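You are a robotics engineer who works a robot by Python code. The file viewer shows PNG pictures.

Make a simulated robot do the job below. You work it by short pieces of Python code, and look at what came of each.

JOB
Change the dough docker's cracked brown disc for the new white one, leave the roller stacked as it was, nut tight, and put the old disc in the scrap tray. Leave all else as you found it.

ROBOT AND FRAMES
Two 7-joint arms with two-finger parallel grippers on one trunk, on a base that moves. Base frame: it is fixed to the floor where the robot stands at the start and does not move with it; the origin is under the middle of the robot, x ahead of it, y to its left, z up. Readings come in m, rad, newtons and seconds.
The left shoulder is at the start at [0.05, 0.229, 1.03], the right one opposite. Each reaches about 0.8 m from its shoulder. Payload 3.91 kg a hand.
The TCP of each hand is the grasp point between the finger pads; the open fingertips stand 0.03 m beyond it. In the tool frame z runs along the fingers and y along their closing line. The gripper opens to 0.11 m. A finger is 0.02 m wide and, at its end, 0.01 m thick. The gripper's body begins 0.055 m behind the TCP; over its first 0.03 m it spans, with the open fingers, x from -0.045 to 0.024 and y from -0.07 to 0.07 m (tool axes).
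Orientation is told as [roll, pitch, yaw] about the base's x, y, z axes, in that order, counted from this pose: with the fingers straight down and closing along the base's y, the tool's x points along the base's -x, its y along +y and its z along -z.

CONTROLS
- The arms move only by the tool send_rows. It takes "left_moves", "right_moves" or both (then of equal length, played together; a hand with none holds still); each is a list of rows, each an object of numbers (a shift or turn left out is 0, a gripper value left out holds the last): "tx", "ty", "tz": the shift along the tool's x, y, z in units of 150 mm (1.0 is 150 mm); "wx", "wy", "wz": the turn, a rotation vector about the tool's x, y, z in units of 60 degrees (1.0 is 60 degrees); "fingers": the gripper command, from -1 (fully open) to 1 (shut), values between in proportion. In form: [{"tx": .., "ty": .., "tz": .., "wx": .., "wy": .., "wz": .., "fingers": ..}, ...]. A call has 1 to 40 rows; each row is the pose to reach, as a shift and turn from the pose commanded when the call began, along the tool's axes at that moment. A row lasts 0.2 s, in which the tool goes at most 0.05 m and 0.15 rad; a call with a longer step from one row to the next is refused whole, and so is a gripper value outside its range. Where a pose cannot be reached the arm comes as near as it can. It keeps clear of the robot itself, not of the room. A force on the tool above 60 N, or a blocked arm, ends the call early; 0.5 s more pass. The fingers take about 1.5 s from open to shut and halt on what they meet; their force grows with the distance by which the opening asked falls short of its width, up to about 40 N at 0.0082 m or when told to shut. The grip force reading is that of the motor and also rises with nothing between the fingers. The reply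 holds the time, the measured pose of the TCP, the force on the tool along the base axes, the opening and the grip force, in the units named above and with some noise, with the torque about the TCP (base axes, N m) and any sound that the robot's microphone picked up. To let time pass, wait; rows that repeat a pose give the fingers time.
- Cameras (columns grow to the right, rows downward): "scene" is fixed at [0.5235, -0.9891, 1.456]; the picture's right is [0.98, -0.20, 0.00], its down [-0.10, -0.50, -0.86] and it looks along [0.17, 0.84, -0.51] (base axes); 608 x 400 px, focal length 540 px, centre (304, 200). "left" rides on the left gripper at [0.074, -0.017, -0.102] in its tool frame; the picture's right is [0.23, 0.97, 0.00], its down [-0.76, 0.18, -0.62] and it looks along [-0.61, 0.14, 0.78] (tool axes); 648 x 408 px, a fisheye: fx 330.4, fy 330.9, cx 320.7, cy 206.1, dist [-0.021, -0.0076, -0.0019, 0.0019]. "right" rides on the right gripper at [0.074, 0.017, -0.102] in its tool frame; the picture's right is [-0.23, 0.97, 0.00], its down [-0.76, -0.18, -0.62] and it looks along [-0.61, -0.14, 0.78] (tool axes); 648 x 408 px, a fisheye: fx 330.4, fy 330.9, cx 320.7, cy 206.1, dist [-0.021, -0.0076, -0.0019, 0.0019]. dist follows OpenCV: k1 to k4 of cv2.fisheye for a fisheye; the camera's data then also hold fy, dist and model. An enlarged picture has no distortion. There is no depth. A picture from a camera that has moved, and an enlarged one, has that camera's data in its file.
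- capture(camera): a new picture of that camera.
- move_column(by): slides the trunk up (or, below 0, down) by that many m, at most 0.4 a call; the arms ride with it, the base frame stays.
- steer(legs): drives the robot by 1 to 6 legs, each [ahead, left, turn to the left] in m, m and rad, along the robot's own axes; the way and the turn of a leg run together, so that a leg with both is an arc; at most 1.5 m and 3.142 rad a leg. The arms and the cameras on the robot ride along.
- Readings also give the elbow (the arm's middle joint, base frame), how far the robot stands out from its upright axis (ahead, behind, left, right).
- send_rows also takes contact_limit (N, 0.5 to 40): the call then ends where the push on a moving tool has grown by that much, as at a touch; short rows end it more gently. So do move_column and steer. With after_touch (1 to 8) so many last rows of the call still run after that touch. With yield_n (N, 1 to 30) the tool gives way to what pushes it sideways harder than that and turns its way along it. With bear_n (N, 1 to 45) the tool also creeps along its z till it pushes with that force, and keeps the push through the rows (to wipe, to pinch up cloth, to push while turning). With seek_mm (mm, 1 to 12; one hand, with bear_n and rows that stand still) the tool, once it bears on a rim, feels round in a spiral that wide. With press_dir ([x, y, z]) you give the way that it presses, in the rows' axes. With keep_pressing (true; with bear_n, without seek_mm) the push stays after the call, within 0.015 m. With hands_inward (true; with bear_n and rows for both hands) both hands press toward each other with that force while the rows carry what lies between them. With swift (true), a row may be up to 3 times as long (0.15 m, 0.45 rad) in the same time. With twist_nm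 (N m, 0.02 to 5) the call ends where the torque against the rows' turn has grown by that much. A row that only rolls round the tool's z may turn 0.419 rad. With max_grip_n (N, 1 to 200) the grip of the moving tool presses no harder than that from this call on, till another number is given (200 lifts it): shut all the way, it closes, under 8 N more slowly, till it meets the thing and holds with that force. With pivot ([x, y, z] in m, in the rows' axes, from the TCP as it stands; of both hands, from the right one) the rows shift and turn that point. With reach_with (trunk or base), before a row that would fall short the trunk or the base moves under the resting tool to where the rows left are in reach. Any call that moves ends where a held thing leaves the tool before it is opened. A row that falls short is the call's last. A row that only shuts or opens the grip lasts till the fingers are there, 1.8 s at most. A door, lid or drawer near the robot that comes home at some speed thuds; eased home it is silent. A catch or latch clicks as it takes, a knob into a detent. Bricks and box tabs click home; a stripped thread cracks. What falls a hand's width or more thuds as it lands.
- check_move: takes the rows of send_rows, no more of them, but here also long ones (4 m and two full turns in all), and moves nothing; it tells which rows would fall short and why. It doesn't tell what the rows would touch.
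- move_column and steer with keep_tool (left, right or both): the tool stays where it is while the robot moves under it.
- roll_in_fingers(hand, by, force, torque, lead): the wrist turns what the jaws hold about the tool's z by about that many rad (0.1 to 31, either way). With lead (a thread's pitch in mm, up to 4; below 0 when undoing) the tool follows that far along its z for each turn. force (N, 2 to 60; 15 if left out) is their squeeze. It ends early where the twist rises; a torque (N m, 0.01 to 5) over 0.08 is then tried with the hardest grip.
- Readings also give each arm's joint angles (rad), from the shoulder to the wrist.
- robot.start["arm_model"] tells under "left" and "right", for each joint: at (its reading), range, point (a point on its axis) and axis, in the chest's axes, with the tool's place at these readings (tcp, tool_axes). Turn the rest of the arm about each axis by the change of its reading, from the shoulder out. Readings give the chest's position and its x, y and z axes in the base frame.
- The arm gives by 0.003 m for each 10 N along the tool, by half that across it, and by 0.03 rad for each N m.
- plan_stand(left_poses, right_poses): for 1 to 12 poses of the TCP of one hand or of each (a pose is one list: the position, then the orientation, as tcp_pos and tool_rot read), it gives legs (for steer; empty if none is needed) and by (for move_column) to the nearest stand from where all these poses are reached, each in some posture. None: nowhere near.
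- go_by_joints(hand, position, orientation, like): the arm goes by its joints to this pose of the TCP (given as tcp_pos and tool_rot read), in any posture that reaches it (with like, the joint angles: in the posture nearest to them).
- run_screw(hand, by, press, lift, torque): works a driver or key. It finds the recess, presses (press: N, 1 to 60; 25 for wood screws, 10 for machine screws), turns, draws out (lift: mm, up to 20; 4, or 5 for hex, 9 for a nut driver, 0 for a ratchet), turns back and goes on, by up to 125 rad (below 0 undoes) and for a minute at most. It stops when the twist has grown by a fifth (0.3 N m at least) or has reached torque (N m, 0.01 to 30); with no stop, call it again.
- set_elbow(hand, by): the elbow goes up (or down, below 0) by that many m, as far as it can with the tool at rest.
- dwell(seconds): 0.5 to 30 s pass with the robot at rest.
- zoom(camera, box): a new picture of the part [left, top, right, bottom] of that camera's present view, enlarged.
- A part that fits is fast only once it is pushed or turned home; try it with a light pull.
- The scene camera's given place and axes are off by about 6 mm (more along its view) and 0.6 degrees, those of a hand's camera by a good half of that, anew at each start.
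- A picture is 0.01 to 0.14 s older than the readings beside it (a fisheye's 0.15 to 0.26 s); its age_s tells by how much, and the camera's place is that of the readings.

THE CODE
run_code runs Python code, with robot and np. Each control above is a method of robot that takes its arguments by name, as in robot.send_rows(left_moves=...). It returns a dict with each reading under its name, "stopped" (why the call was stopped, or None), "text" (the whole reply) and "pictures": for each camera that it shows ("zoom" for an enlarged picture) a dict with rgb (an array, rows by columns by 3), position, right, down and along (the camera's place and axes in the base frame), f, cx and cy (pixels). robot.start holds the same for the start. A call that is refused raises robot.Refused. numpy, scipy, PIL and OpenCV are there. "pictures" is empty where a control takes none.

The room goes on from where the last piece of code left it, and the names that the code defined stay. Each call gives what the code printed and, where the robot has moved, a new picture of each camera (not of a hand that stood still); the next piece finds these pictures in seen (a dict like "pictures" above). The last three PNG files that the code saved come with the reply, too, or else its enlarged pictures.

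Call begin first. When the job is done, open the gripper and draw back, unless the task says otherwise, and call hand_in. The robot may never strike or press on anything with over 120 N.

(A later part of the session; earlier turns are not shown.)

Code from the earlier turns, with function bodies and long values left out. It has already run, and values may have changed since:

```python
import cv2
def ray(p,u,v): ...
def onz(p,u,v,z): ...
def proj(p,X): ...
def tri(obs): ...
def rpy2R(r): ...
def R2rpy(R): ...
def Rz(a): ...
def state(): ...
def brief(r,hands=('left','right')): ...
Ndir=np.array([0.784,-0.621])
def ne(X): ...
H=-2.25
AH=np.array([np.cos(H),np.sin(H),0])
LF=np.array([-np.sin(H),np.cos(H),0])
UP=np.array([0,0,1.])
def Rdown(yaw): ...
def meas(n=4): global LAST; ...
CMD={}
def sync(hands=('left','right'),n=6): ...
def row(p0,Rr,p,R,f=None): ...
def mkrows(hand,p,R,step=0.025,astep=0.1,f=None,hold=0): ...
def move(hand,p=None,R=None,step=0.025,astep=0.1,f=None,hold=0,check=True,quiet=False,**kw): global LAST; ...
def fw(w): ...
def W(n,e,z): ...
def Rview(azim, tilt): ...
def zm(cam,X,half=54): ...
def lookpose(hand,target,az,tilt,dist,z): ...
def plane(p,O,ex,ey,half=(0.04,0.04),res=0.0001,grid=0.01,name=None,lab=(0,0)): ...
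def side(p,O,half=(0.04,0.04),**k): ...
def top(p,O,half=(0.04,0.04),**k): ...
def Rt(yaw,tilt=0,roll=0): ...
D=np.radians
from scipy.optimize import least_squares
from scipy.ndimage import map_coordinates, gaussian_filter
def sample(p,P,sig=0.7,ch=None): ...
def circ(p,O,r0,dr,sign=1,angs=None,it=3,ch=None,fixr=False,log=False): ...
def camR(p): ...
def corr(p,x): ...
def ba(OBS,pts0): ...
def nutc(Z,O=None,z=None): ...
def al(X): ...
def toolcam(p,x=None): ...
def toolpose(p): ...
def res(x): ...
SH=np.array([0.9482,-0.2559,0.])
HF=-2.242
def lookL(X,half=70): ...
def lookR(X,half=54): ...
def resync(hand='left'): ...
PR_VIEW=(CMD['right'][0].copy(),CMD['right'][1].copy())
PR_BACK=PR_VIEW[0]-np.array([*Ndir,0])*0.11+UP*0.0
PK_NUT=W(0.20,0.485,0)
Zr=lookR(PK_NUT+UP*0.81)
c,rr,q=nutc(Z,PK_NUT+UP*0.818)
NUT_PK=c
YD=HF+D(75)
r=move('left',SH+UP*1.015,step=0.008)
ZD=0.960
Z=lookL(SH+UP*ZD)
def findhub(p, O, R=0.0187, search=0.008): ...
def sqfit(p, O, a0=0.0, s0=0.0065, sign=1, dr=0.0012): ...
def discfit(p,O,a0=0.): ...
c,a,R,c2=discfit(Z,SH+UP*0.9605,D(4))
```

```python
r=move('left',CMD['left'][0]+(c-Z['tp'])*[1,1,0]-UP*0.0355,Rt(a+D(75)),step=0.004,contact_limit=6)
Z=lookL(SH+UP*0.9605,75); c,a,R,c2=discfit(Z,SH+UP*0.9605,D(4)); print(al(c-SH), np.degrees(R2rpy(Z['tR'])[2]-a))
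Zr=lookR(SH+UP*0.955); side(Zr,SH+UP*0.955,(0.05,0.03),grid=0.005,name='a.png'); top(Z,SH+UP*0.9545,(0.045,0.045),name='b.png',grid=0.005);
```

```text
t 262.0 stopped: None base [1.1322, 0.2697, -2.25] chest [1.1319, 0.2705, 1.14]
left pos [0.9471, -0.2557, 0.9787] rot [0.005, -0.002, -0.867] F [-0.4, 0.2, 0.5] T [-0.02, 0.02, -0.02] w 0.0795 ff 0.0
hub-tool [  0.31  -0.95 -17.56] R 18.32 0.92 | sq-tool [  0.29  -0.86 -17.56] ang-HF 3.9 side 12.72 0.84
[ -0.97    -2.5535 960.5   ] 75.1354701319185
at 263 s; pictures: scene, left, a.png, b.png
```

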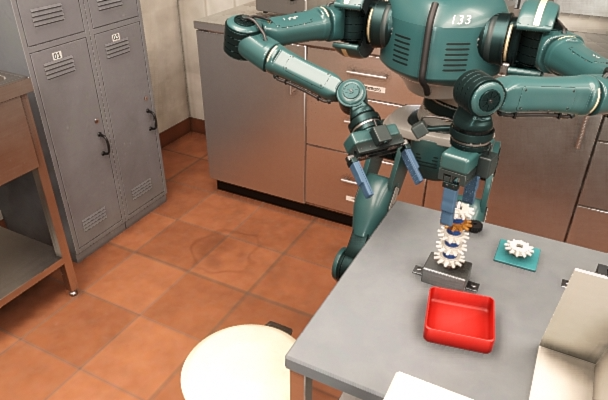

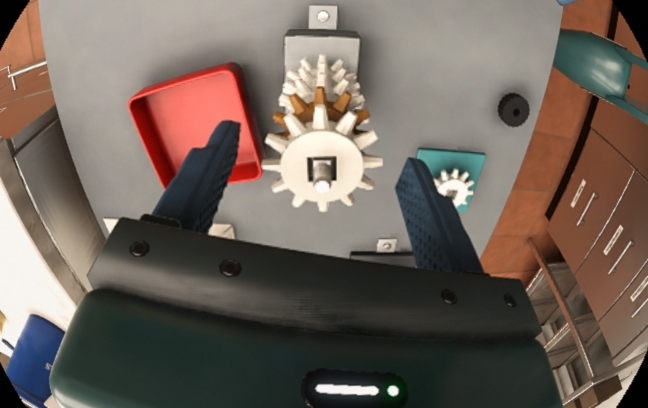

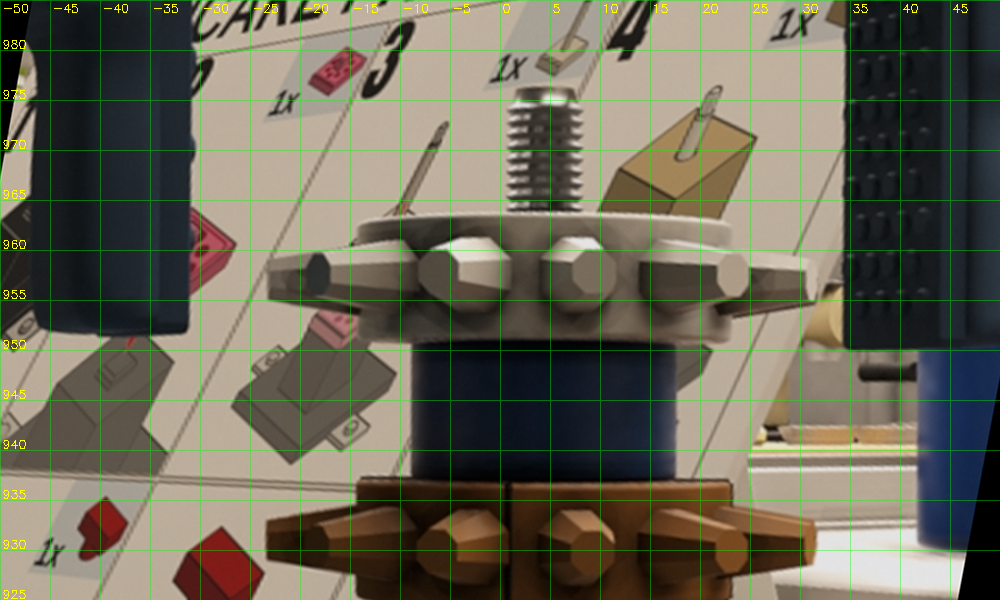

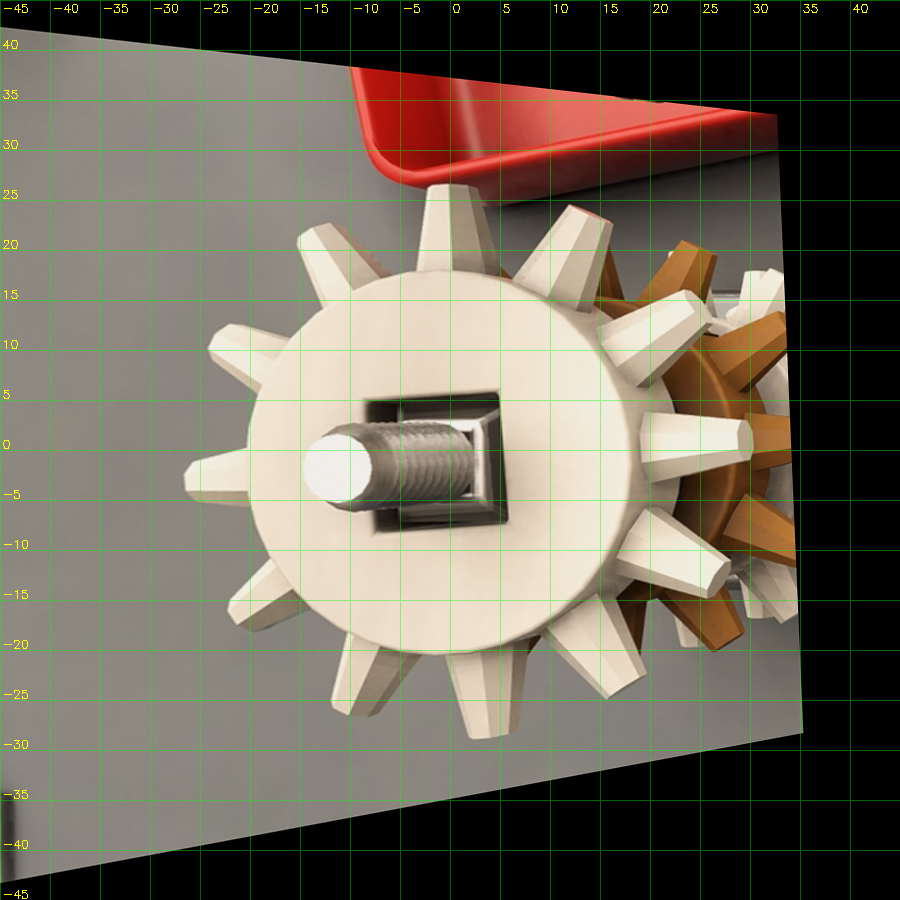

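```python
r=move('left',f=fw(0.062),hold=3,quiet=True)
r=move('left',f=1,hold=8,max_grip_n=15)
r=robot.dwell(seconds=1); brief(r,['left'])
Z=lookL(SH+UP*0.9605,75); c,a,R,c2=discfit(Z,SH+UP*0.9605,D(4)); print(np.degrees(R2rpy(Z['tR'])[2]-a))
Zr=lookR(SH+UP*0.955); side(Zr,SH+UP*0.955,(0.05,0.03),grid=0.005,name='a.png'); top(Z,SH+UP*0.9545,(0.045,0.045),name='b.png',grid=0.005);
```

```text
t 266.6 stopped: None base [1.1322, 0.2697, -2.25] chest [1.1319, 0.2706, 1.14]
left pos [0.9469, -0.2558, 0.9789] rot [0.003, -0.001, -0.867] F [-0.8, -0.2, -2.0] T [-0.01, -0.01, -0.02] w 0.0543 ff 12.2
t 267.6 stopped: None base [1.1322, 0.2697, -2.25] chest [1.1319, 0.2706, 1.14]
left pos [0.9469, -0.2558, 0.9789] rot [0.003, -0.001, -0.867] F [0.1, -0.8, 0.1] T [-0.02, 0.01, 0.02] w 0.0543 ff 12.1
hub-tool [  0.15  -0.78 -17.64] R 18.32 0.93 | sq-tool [  0.15  -0.72 -17.64] ang-HF 3.8 side 12.71 0.87
75.18656276454112
at 268 s; pictures: scene, left, a.png, b.png
```

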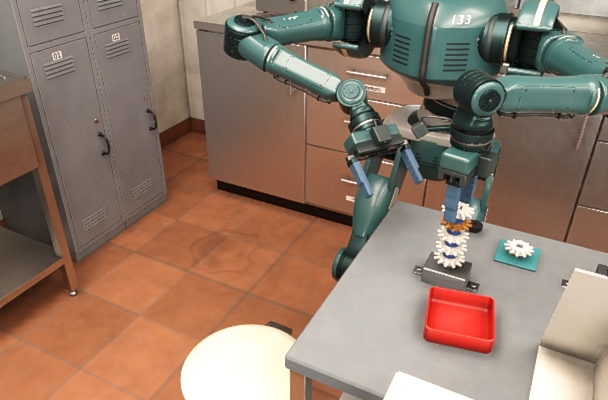

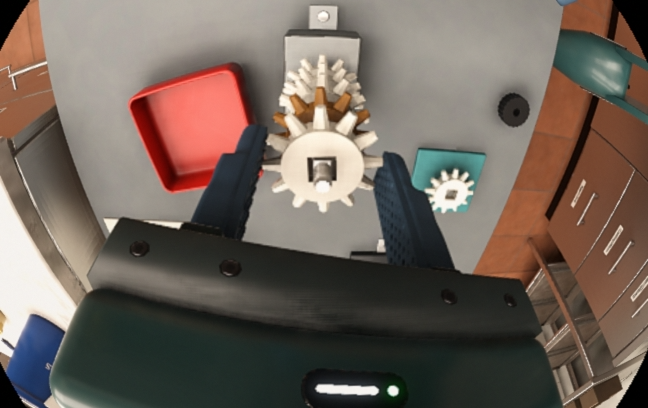

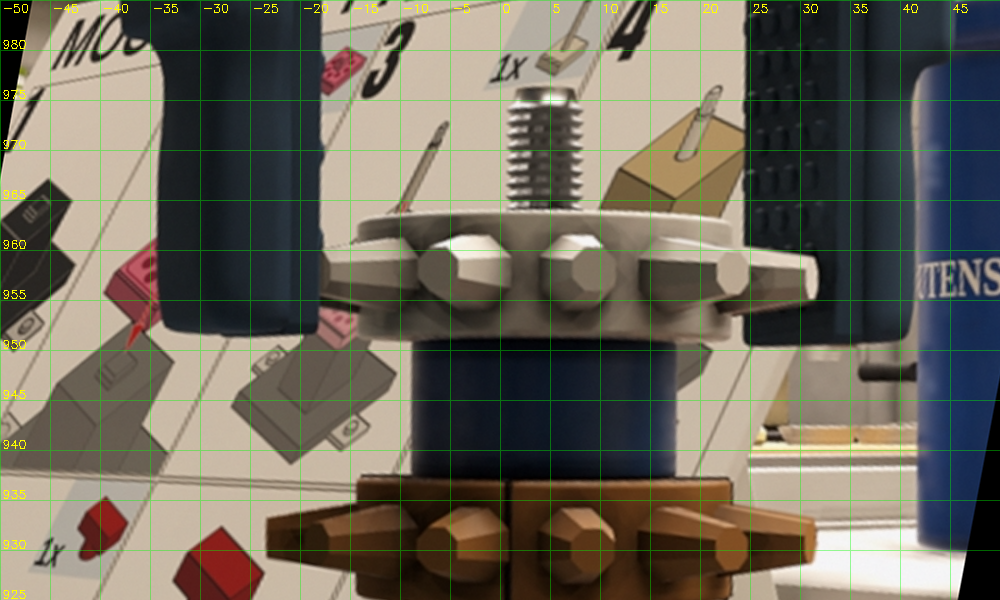

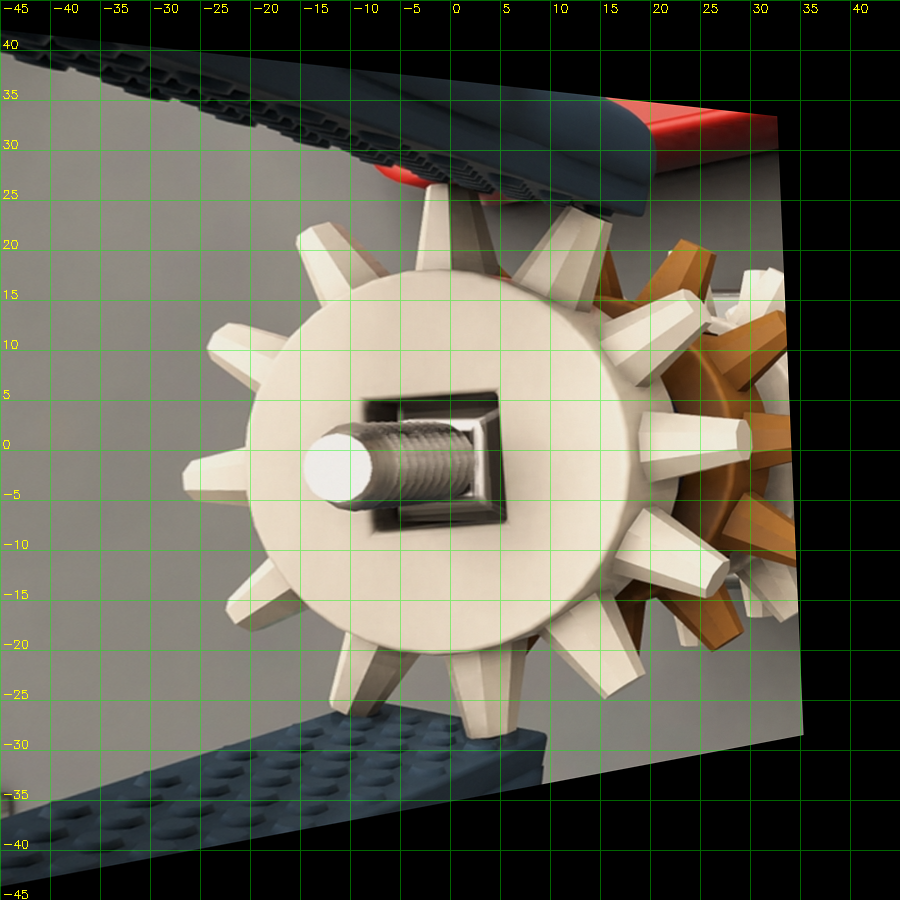

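```python
ZL_TOPGRIP=Z; TOP_SEAT=CMD['left'][0].copy()
r=move('left',R=Rt(HF+D(75)),astep=0.03,quiet=True)
r=move('left',CMD['left'][0]+UP*0.012,step=0.002,contact_limit=5)
r=move('left',CMD['left'][0]+UP*0.02,step=0.003,contact_limit=5)
Zr=lookR(SH+UP*0.965); side(Zr,SH+UP*0.965,(0.05,0.035),grid=0.005,name='a.png')
r=move('left',CMD['left'][0]+UP*0.04,step=0.006)
Z=lookL(SH+UP*0.98,75); top(Z,SH+UP*0.9485,(0.04,0.04),name='b.png',grid=0.005);
```

```text
t 270.9 stopped: None base [1.1322, 0.2697, -2.25] chest [1.1319, 0.2705, 1.14]
left pos [0.9468, -0.2549, 0.9908] rot [0.002, -0.001, -0.935] F [-1.2, -0.7, -0.3] T [-0.03, -0.03, 0.0] w 0.0543 ff 12.1
t 272.7 stopped: None base [1.1322, 0.2698, -2.25] chest [1.132, 0.2706, 1.14]
left pos [0.9476, -0.2535, 1.0106] rot [0.003, -0.001, -0.935] F [-0.5, -0.3, 0.3] T [-0.03, -0.01, -0.04] w 0.0543 ff 12.0
t 274.5 stopped: None base [1.1322, 0.2697, -2.25] chest [1.1319, 0.2705, 1.14]
left pos [0.9473, -0.255, 1.0505] rot [0.002, -0.001, -0.935] F [0.4, -0.3, -0.1] T [-0.01, -0.02, 0.03] w 0.0543 ff 11.8
at 275 s; pictures: scene, left, a.png, b.png
```

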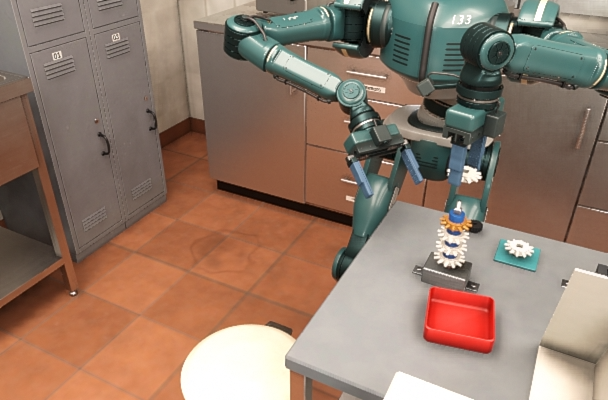

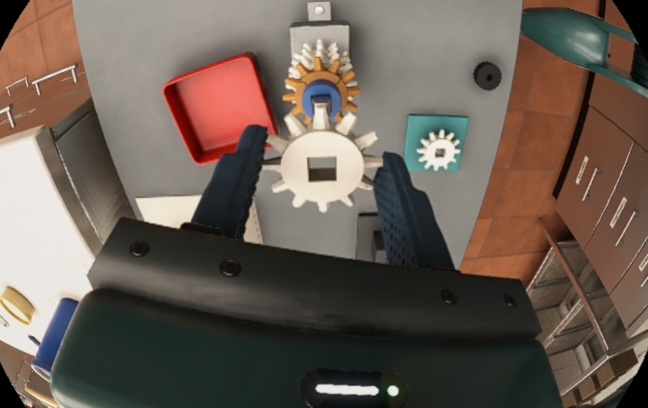

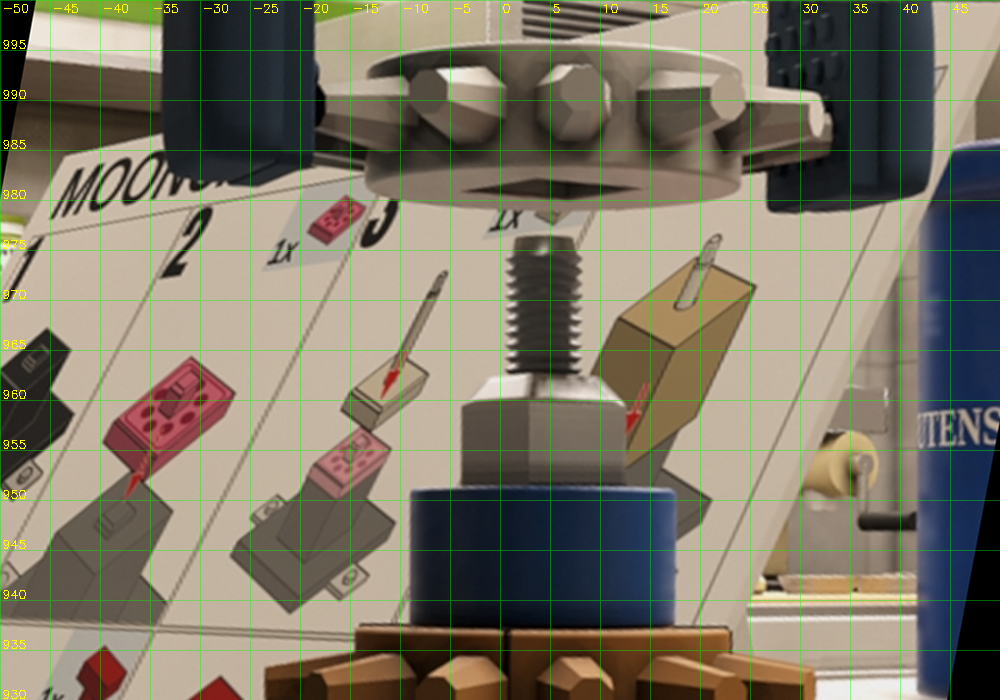

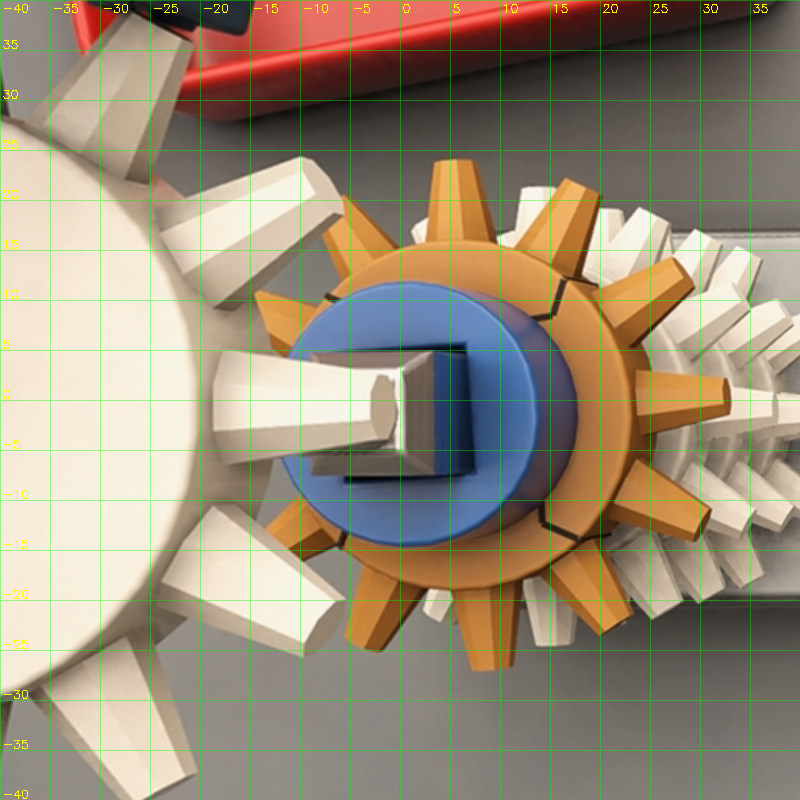

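```python
PR_BACK=PR_VIEW[0]-np.array([*Ndir,0])*0.17
r=move('right',PR_BACK,quiet=True)
PK_TOP=W(0.09,0.44,0); YP=HF+D(15)
r=move('left',PK_TOP+UP*1.04,Rt(YP),step=0.02,quiet=True)
r=move('left',PK_TOP+UP*0.845,step=0.015); print(r['left_joint angles'],r['left_elbow'])
r=move('left',PK_TOP+UP*0.824,step=0.001,contact_limit=2.5)
r=move('left',CMD['left'][0]-UP*0.0005,hold=3)
Z=lookL(PK_TOP+UP*0.812,75); c,a,R,c2=discfit(Z,PK_TOP+UP*0.812,HF-D(60)-H)
```

```text
t 283.1 stopped: None base [1.1322, 0.2697, -2.25] chest [1.1315, 0.2717, 1.1346]
left pos [0.9671, -0.0815, 0.842] rot [0.004, 0.003, -1.984] F [-0.1, 0.6, 0.2] T [0.03, 0.01, 0.01] w 0.0543 ff 11.8
[1.374, 0.578, -1.689, 1.97, -1.81, 1.435, -1.457] [1.231, -0.2142, 1.0795]
!! resynced stopped in row 18 (left hand): the force on the tool changed by as much as was asked; the commanded pose now lies on the row's line, as far along as the tool got
t 287.1 stopped: stopped in row 18 (left hand): the force on the tool changed by as much as was asked; the commanded pose now lies on the row's line, as far along as the tool got base [1.1322, 0.2698, -2.25] chest [1.1314, 0.2717, 1.1345]
left pos [0.9651, -0.0823, 0.8308] rot [0.003, 0.001, -1.982] F [0.2, -0.1, -0.3] T [0.0, 0.02, 0.0] w 0.0543 ff 11.6
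t 288.0 stopped: None base [1.1322, 0.2697, -2.25] chest [1.1314, 0.2716, 1.1346]
left pos [0.9651, -0.0823, 0.8308] rot [0.004, 0.001, -1.982] F [-0.1, -0.3, 0.2] T [-0.01, 0.02, 0.03] w 0.0543 ff 12.0
hub-tool [ -0.16  -0.22 -18.33] R 18.34 0.92 | sq-tool [ -0.21  -0.22 -18.33] ang-HF -60.3 side 12.79 1.0
at 289 s; pictures: scene, right, left, 359_zoom.png
```

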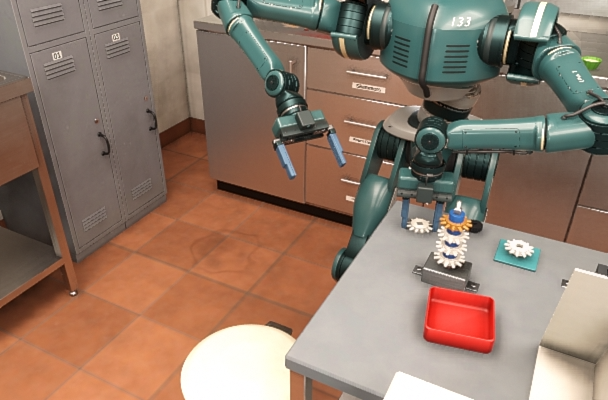

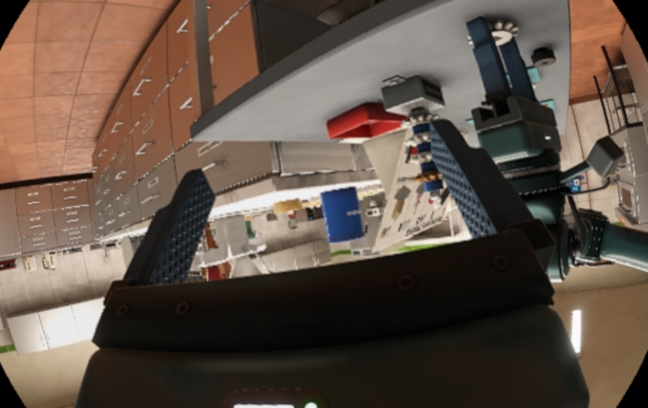

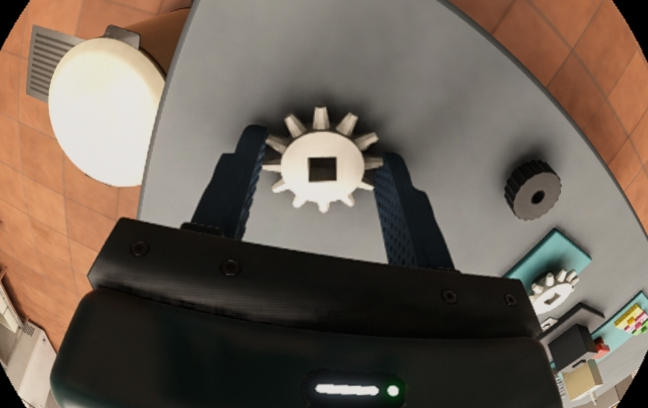

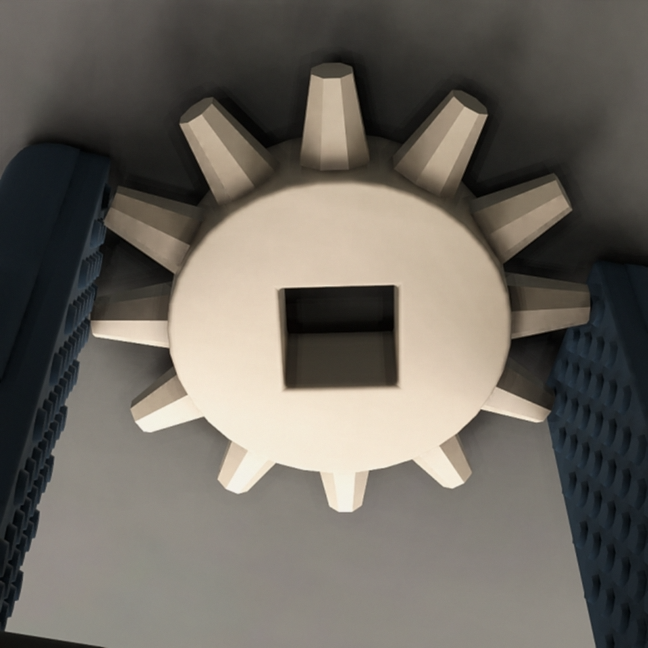

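```python
TOP_PUT=CMD['left'][0].copy()
r=move('left',f=fw(0.075),hold=5)
r=move('left',CMD['left'][0]+UP*0.045,step=0.006,quiet=True)
Z=lookL(PK_TOP+UP*0.812,75); c,a,R,c2=discfit(Z,PK_TOP+UP*0.812,HF-D(60)-H); TOP_PK=(c,a); print(c)
r=move('left',PK_TOP+UP*1.04,quiet=True)
r=move('left',SH+UP*1.04-LF*0.0015,Rt(HF+D(78)),f=fw(0.05),quiet=True)
r=move('right',PR_VIEW[0],quiet=True)
r=move('left',SH+UP*1.01-LF*0.0015,step=0.008)
ZS=0.9485
Z=lookL(SH+UP*ZS); top(Z,SH+UP*ZS,(0.03,0.03),name='a.png',grid=0.005)
c,R,q=circ(Z,SH+UP*ZS-LF*0.001,0.0132,0.002,sign=0,ch=[1,0,-1]); print(al(c-Z['tp']),R,q,al(c-SH))
```

```text
t 290.3 stopped: None base [1.1322, 0.2697, -2.25] chest [1.1315, 0.2717, 1.1346]
left pos [0.9651, -0.0824, 0.8307] rot [0.001, -0.001, -1.982] F [1.1, -0.6, 2.4] T [0.02, 0.1, -0.01] w 0.0754 ff 0.1
hub-tool [ -0.84   0.27 -60.38] R 18.3 0.94 | sq-tool [ -0.85   0.28 -60.38] ang-HF -60.4 side 12.66 1.0
[ 0.9649 -0.0803  0.812 ]
t 300.4 stopped: None base [1.1322, 0.2697, -2.25] chest [1.1303, 0.2719, 1.1322]
left pos [0.9478, -0.2546, 1.0079] rot [-0.001, -0.002, -0.882] F [0.0, -0.4, 1.4] T [0.02, 0.02, -0.03] w 0.05 ff 0.1
[  1.4568   0.1258 -58.9572] 0.013168330005326976 0.9111111111111111 [ -0.4281  -1.1322 948.5   ]
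at 301 s; pictures: scene, right, left, a.png
```

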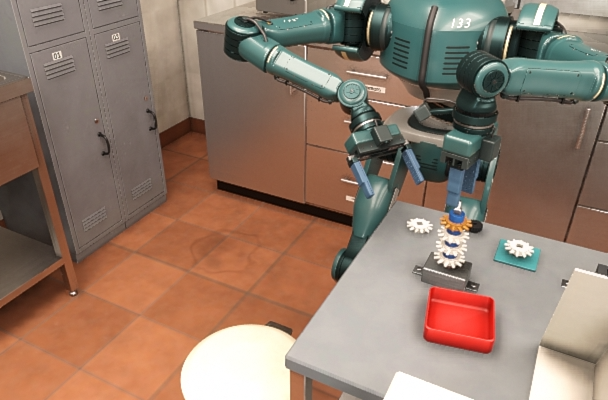

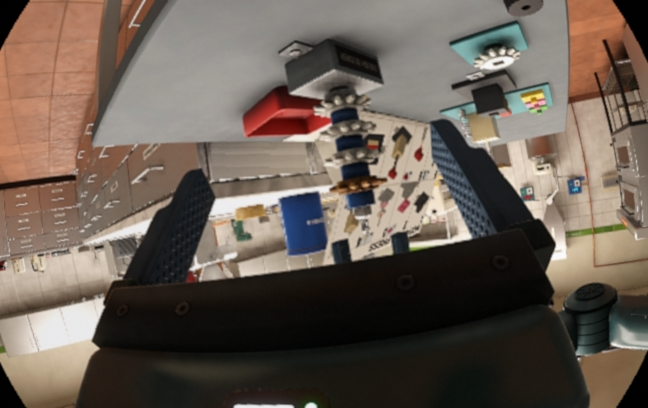

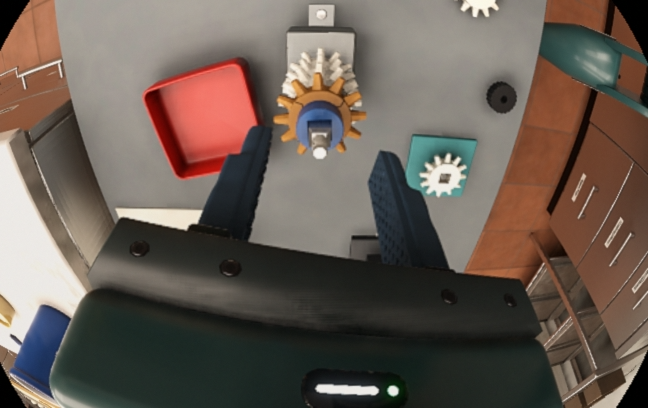

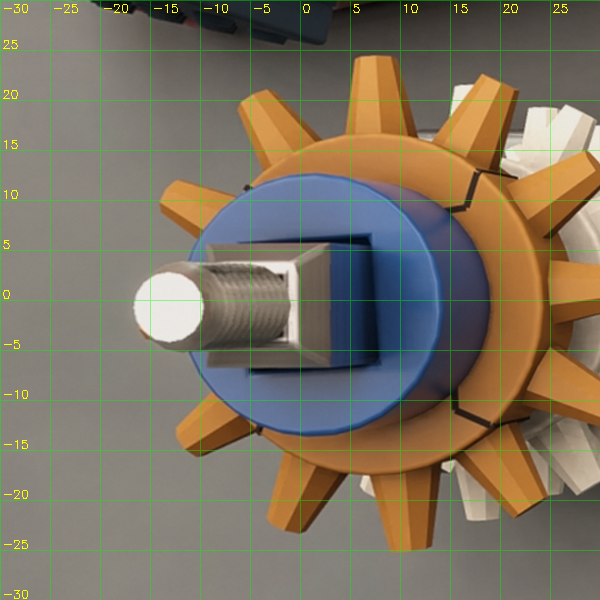

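```python
r=move('left',CMD['left'][0]+(c-Z['tp'])*[1,1,0]*0.8-UP*0.0425,step=0.004,contact_limit=5)
def spfit(Z,O,a0):
    c,R,q=circ(Z,O,0.0132,0.002,sign=0,ch=[1,0,-1]); c,R,q=circ(Z,c,0.0132,0.0007,sign=0,ch=[1,0,-1])
    c2,a,s,q2=sqfit(Z,c,a0,0.0064,dr=0.0008)
    print('rim-tool',al(c-Z['tp']).round(2),'R',round(R*1000,2),round(q,2),'| sq-tool',al(c2-Z['tp']).round(2),'ang-HF',round(np.degrees(a-HF),1),'side',round(s*1000,2),round(q2,2))
    return c,a
Z=lookL(SH+UP*ZS); c,a=spfit(Z,SH+UP*ZS-LF*0.001,D(3.5)); print(al(c-SH))
Zr=lookR(SH+UP*0.95); side(Zr,SH+UP*0.95,(0.05,0.03),grid=0.005,name='a.png'); top(Z,SH+UP*ZS,(0.03,0.03),name='b.png',grid=0.005);
```

```text
t 303.4 stopped: None base [1.1322, 0.2697, -2.25] chest [1.1324, 0.2709, 1.1359]
left pos [0.9463, -0.2552, 0.9652] rot [0.0, -0.002, -0.882] F [-0.7, -0.4, 1.0] T [-0.05, -0.03, -0.01] w 0.05 ff 0.1
rim-tool [  0.07   1.36 -18.18] R 13.23 0.87 | sq-tool [  0.1    1.7  -18.18] ang-HF 3.6 side 13.52 0.81
[ -1.4764  -0.9997 948.5   ]
at 304 s; pictures: scene, left, a.png, b.png
```

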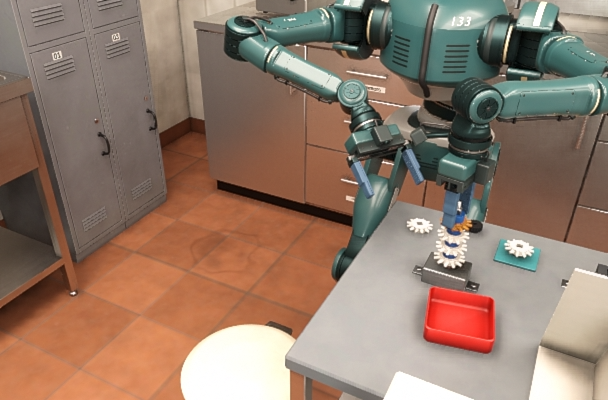

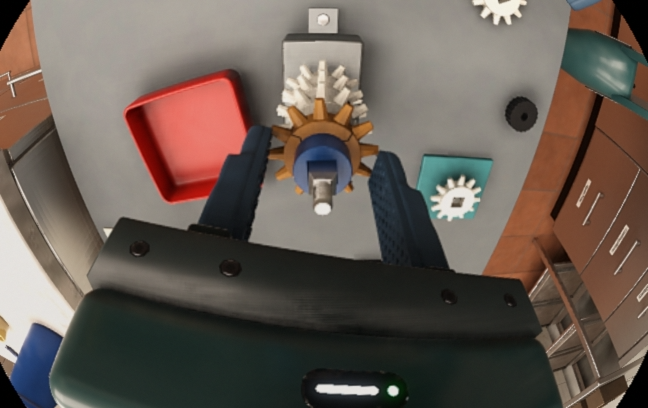

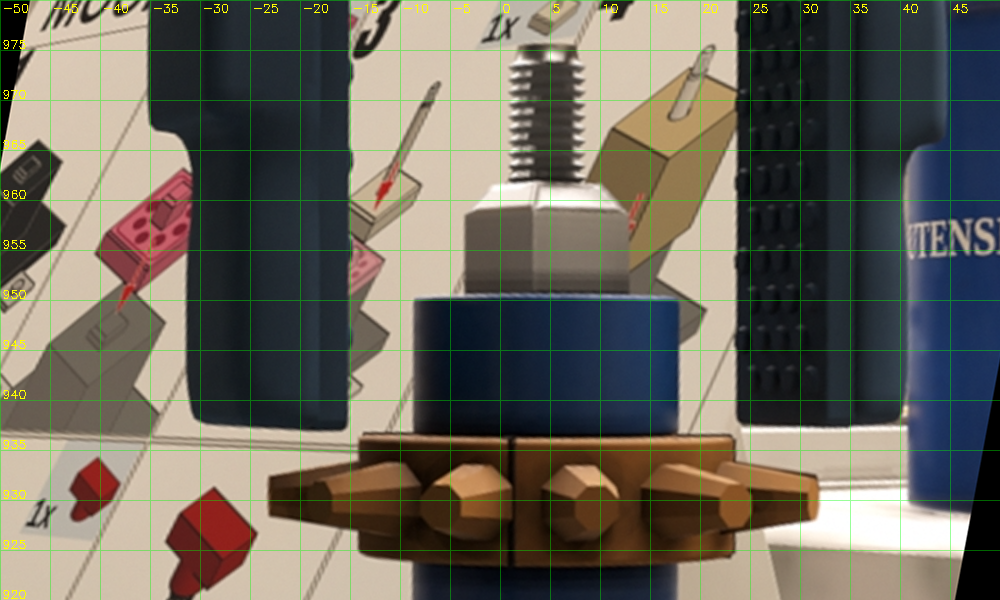

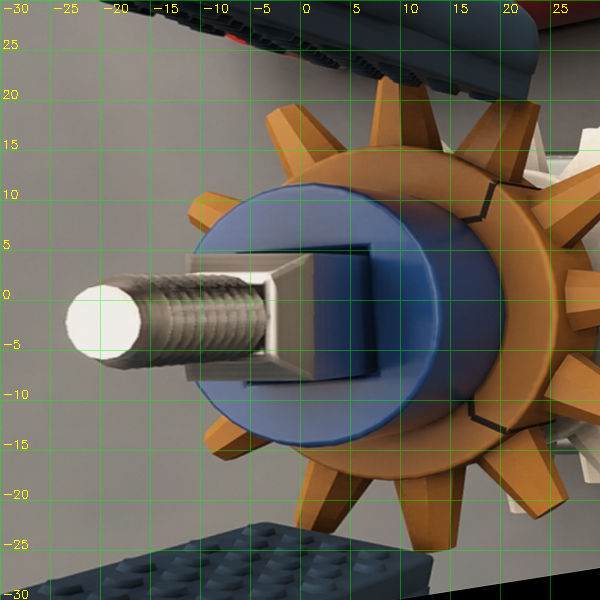

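```python
r=move('left',CMD['left'][0]+LF*0.0009+UP*0.0008,hold=2,quiet=True)
r=move('left',f=fw(0.034),hold=3,quiet=True)
r=move('left',f=1,hold=8,max_grip_n=18)
Z=lookL(SH+UP*ZS); c,a=spfit(Z,SH+UP*ZS-LF*0.001,D(3.5)); print(al(c-SH), np.degrees(R2rpy(Z['tR'])[2]-a))
SP_SEAT=CMD['left'][0].copy(); ZL_SPGRIP=Z
r=move('left',R=Rt(HF+D(75)),astep=0.03,hold=2)
r=move('left',CMD['left'][0]+UP*0.012,step=0.002,contact_limit=5)
r=move('left',CMD['left'][0]+UP*0.015,step=0.002,contact_limit=5)
Zr=lookR(SH+UP*0.96); side(Zr,SH+UP*0.96,(0.05,0.035),grid=0.005,name='a.png')
```

```text
t 309.0 stopped: None base [1.1322, 0.2697, -2.25] chest [1.1324, 0.2709, 1.1359]
left pos [0.9479, -0.2554, 0.9666] rot [0.0, -0.002, -0.882] F [-0.3, -0.6, 0.0] T [0.01, -0.01, 0.03] w 0.026 ff 15.5
rim-tool [  0.33   1.08 -18.51] R 13.22 0.78 | sq-tool [  0.32   1.48 -18.51] ang-HF 2.7 side 13.54 0.85
[ -1.3171  -1.0282 948.5   ] 75.22786624568242
t 310.4 stopped: None base [1.1322, 0.2697, -2.25] chest [1.1324, 0.2709, 1.1359]
left pos [0.9475, -0.2555, 0.9673] rot [0.002, 0.0, -0.935] F [0.3, 0.0, -0.5] T [-0.02, 0.02, 0.0] w 0.026 ff 15.6
t 312.3 stopped: None base [1.1322, 0.2698, -2.25] chest [1.1325, 0.271, 1.1359]
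left pos [0.9463, -0.255, 0.9778] rot [0.002, 0.0, -0.935] F [0.6, 0.3, -0.3] T [0.02, 0.01, 0.02] w 0.026 ff 15.8
t 314.3 stopped: None base [1.1322, 0.2697, -2.25] chest [1.1324, 0.2709, 1.1359]
left pos [0.9466, -0.255, 0.9943] rot [0.0, 0.0, -0.935] F [-0.5, 0.1, -0.2] T [-0.04, 0.0, -0.02] w 0.026 ff 15.2
at 314 s; pictures: scene, left, a.png
```

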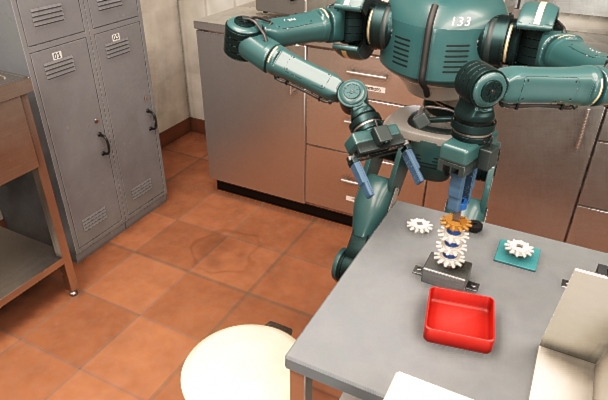

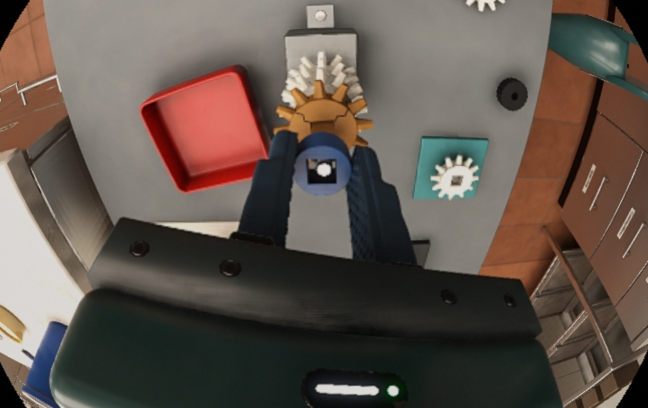

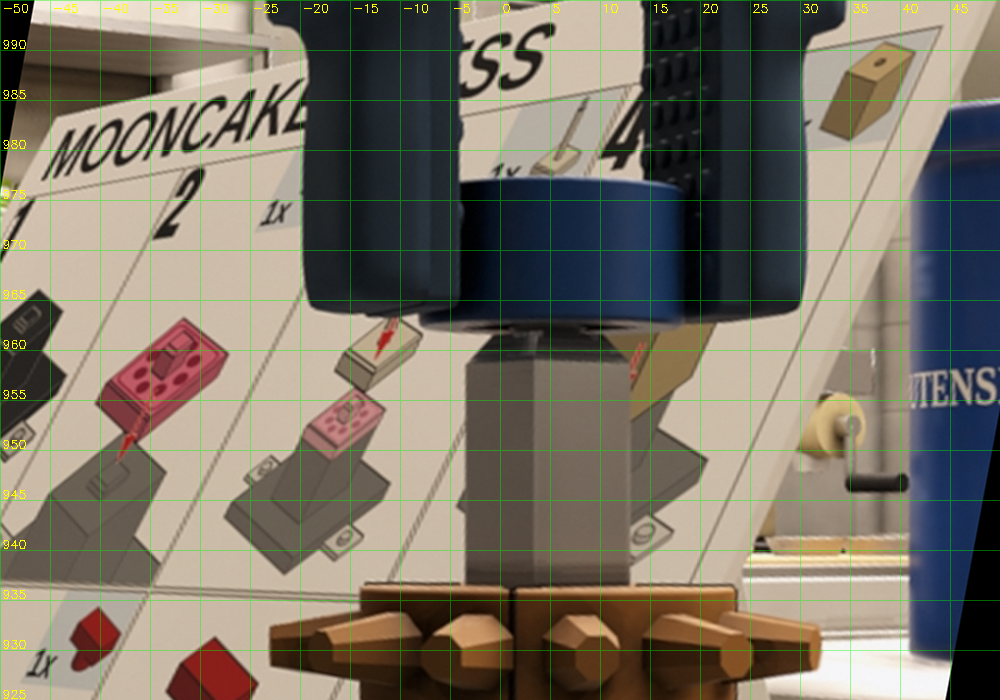

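```python
r=move('left',CMD['left'][0]+UP*0.02,step=0.003,contact_limit=5,quiet=True)
r=move('left',CMD['left'][0]*[1,1,0]+UP*1.04,step=0.008,quiet=True)
r=move('right',PR_VIEW[0]-np.array([*Ndir,0])*0.08,quiet=True)
PK_SP=W(0.19,0.43,0)
r=move('left',PK_SP+UP*1.04,Rt(HF),step=0.02,quiet=True)
r=move('left',PK_SP+UP*0.93,step=0.012,contact_limit=6); print(r['left_joint angles'],r['left_elbow'])
print(al(PK_SP-SH),al(PK_SP-NUT_PK),al(PK_SP-TOP_PK[0]))
```

```text
t 326.5 stopped: None base [1.1322, 0.2697, -2.25] chest [1.1325, 0.27, 1.1442]
left pos [1.0359, -0.1497, 0.9265] rot [-0.003, 0.004, -2.237] F [-0.8, 0.4, 0.5] T [-0.02, 0.02, 0.01] w 0.026 ff 15.4
[1.438, 0.902, -1.511, 2.086, -1.66, 1.571, -1.95] [1.3286, -0.2146, 1.1195]
[-136.8684    2.33      0.    ] [  56.3563   -8.3019 -818.    ] [  10.2278   99.5975 -812.    ]
at 327 s; pictures: scene, right, left
```

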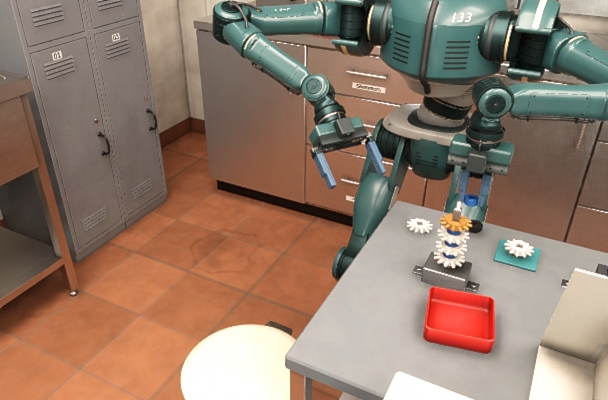

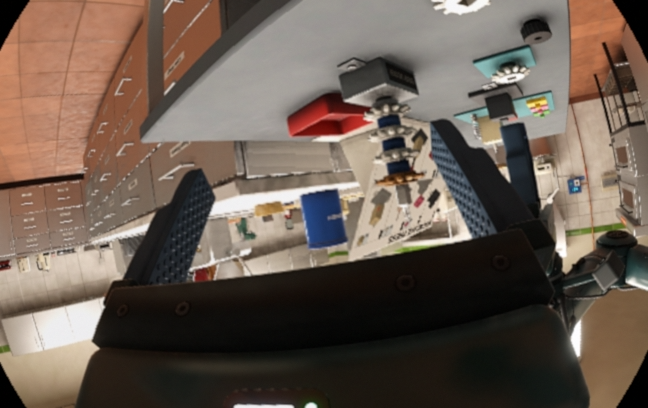

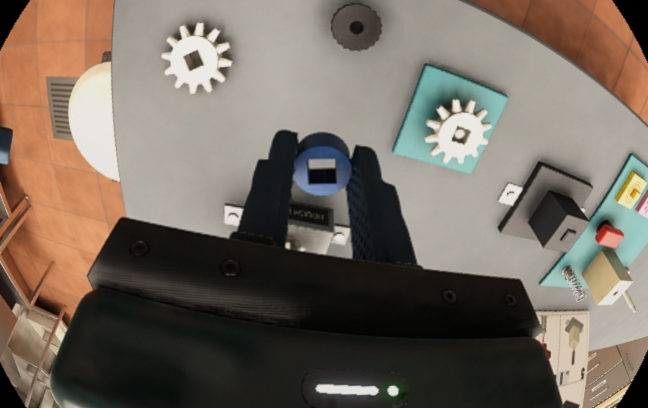

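```python
r=move('left',PK_SP+UP*0.845,step=0.005,contact_limit=5,quiet=True)
r=move('left',PK_SP+UP*0.824,step=0.001,contact_limit=2.5)
r=move('left',CMD['left'][0]-UP*0.0005,hold=3)
SP_PUT=CMD['left'][0].copy()
Z=lookL(PK_SP+UP*0.814); c,a=spfit(Z,PK_SP+UP*0.814,HF-H-D(75))
if r['left_tcp_pos'][2]<0.834:
    r=move('left',f=fw(0.048),hold=5)
    r=move('left',CMD['left'][0]+UP*0.045,step=0.006,quiet=True)
    Z=lookL(PK_SP+UP*0.814); c,a=spfit(Z,c,HF-H-D(75)); SP_PK=(c,a); print(c)
```

```text
!! resynced stopped in row 14 (left hand): the force on the tool changed by as much as was asked; the commanded pose now lies on the row's line, as far along as the tool got
t 334.0 stopped: stopped in row 14 (left hand): the force on the tool changed by as much as was asked; the commanded pose now lies on the row's line, as far along as the tool got base [1.1322, 0.2697, -2.25] chest [1.1325, 0.2701, 1.1442]
left pos [1.0355, -0.1496, 0.8317] rot [-0.001, 0.004, -2.237] F [-0.5, 0.2, 0.6] T [0.02, 0.02, 0.02] w 0.026 ff 15.2
t 334.9 stopped: None base [1.1322, 0.2697, -2.25] chest [1.1326, 0.2702, 1.1442]
left pos [1.0345, -0.1493, 0.8313] rot [-0.001, 0.004, -2.237] F [1.2, -0.1, 3.2] T [-0.04, -0.02, 0.02] w 0.026 ff 14.7
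rim-tool [  0.37  -0.16 -17.15] R 12.95 0.86 | sq-tool [  0.43  -0.21 -17.15] ang-HF -75.0 side 13.07 1.0
t 337.2 stopped: None base [1.1322, 0.2697, -2.25] chest [1.1325, 0.27, 1.1442]
left pos [1.0346, -0.1493, 0.8311] rot [-0.001, 0.002, -2.241] F [-0.2, 0.7, 0.6] T [0.03, -0.04, 0.0] w 0.0476 ff 0.0
rim-tool [  1.61  -1.12 -63.01] R 13.19 0.99 | sq-tool [  1.7   -1.05 -63.01] ang-HF -74.8 side 13.2 1.0
[ 1.0349 -0.1509  0.814 ]
at 340 s; pictures: scene, left, 425_zoom.png, 432_zoom.png
```

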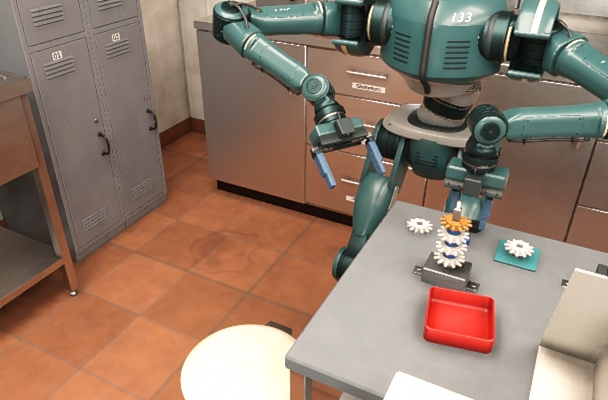

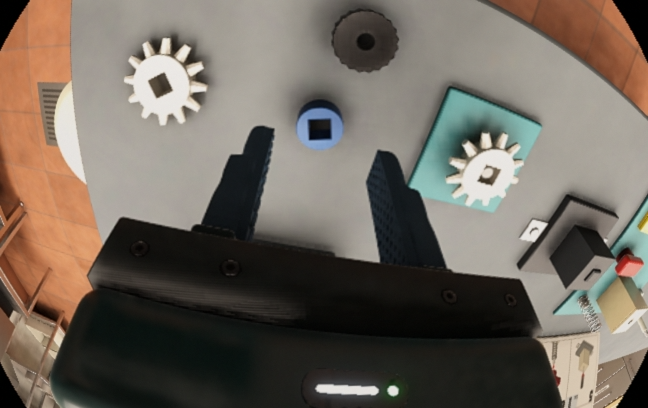

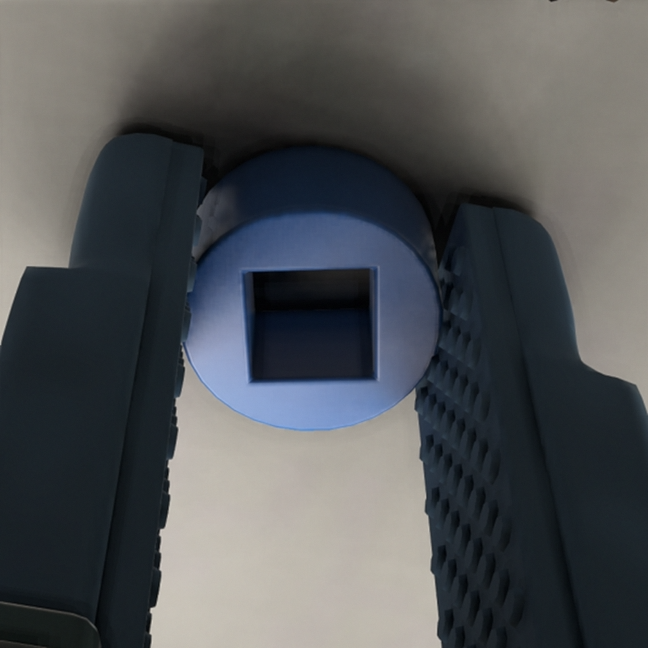

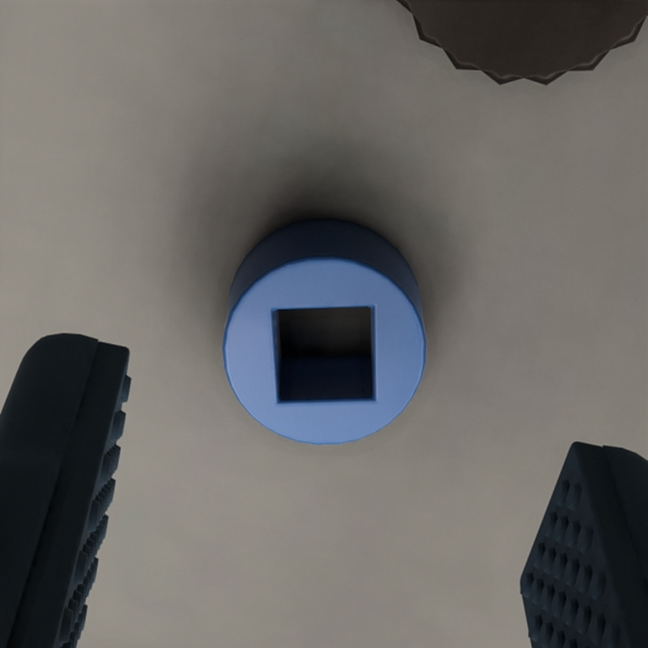

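```python
r=move('left',PK_SP+UP*1.04,step=0.015,quiet=True)
SH2=SH-AH*0.0008-LF*0.0012
r=move('left',SH2+UP*1.04,Rt(HF+D(78)),f=fw(0.08),quiet=True)
r=move('right',PR_VIEW[0],quiet=True)
ZT=lookL(W(0.234,0.197,0.82),80)
top(ZT,W(0.234,0.197,0.83),(0.09,0.09),res=0.00025,name='b.png')
r=move('left',SH2+UP*1.0,step=0.008)
ZB=0.9345
Z=lookL(SH+UP*ZB); top(Z,SH+UP*ZB,(0.035,0.035),name='a.png',grid=0.005)
c,a,R,c2=discfit(Z,SH+UP*ZB,D(3)); print(al(c-SH))
Zs=zm('scene',W(0.234,0.197,0.82),55); top(Zs,W(0.234,0.197,0.83),(0.09,0.09),res=0.00025,name='c.png');
```

```text
t 348.9 stopped: None base [1.1322, 0.2697, -2.25] chest [1.1311, 0.2688, 1.1368]
left pos [0.9483, -0.2537, 1.0004] rot [-0.005, 0.0, -0.884] F [-1.2, -0.8, -0.4] T [0.0, 0.02, -0.01] w 0.0797 ff 0.1
hub-tool [  1.73   1.12 -67.03] R 18.65 0.81 | sq-tool [  1.7    1.54 -67.03] ang-HF 2.9 side 13.69 0.62
[  0.4984   0.2514 934.5   ]
at 349 s; pictures: scene, right, left, b.png, a.png, c.png
```

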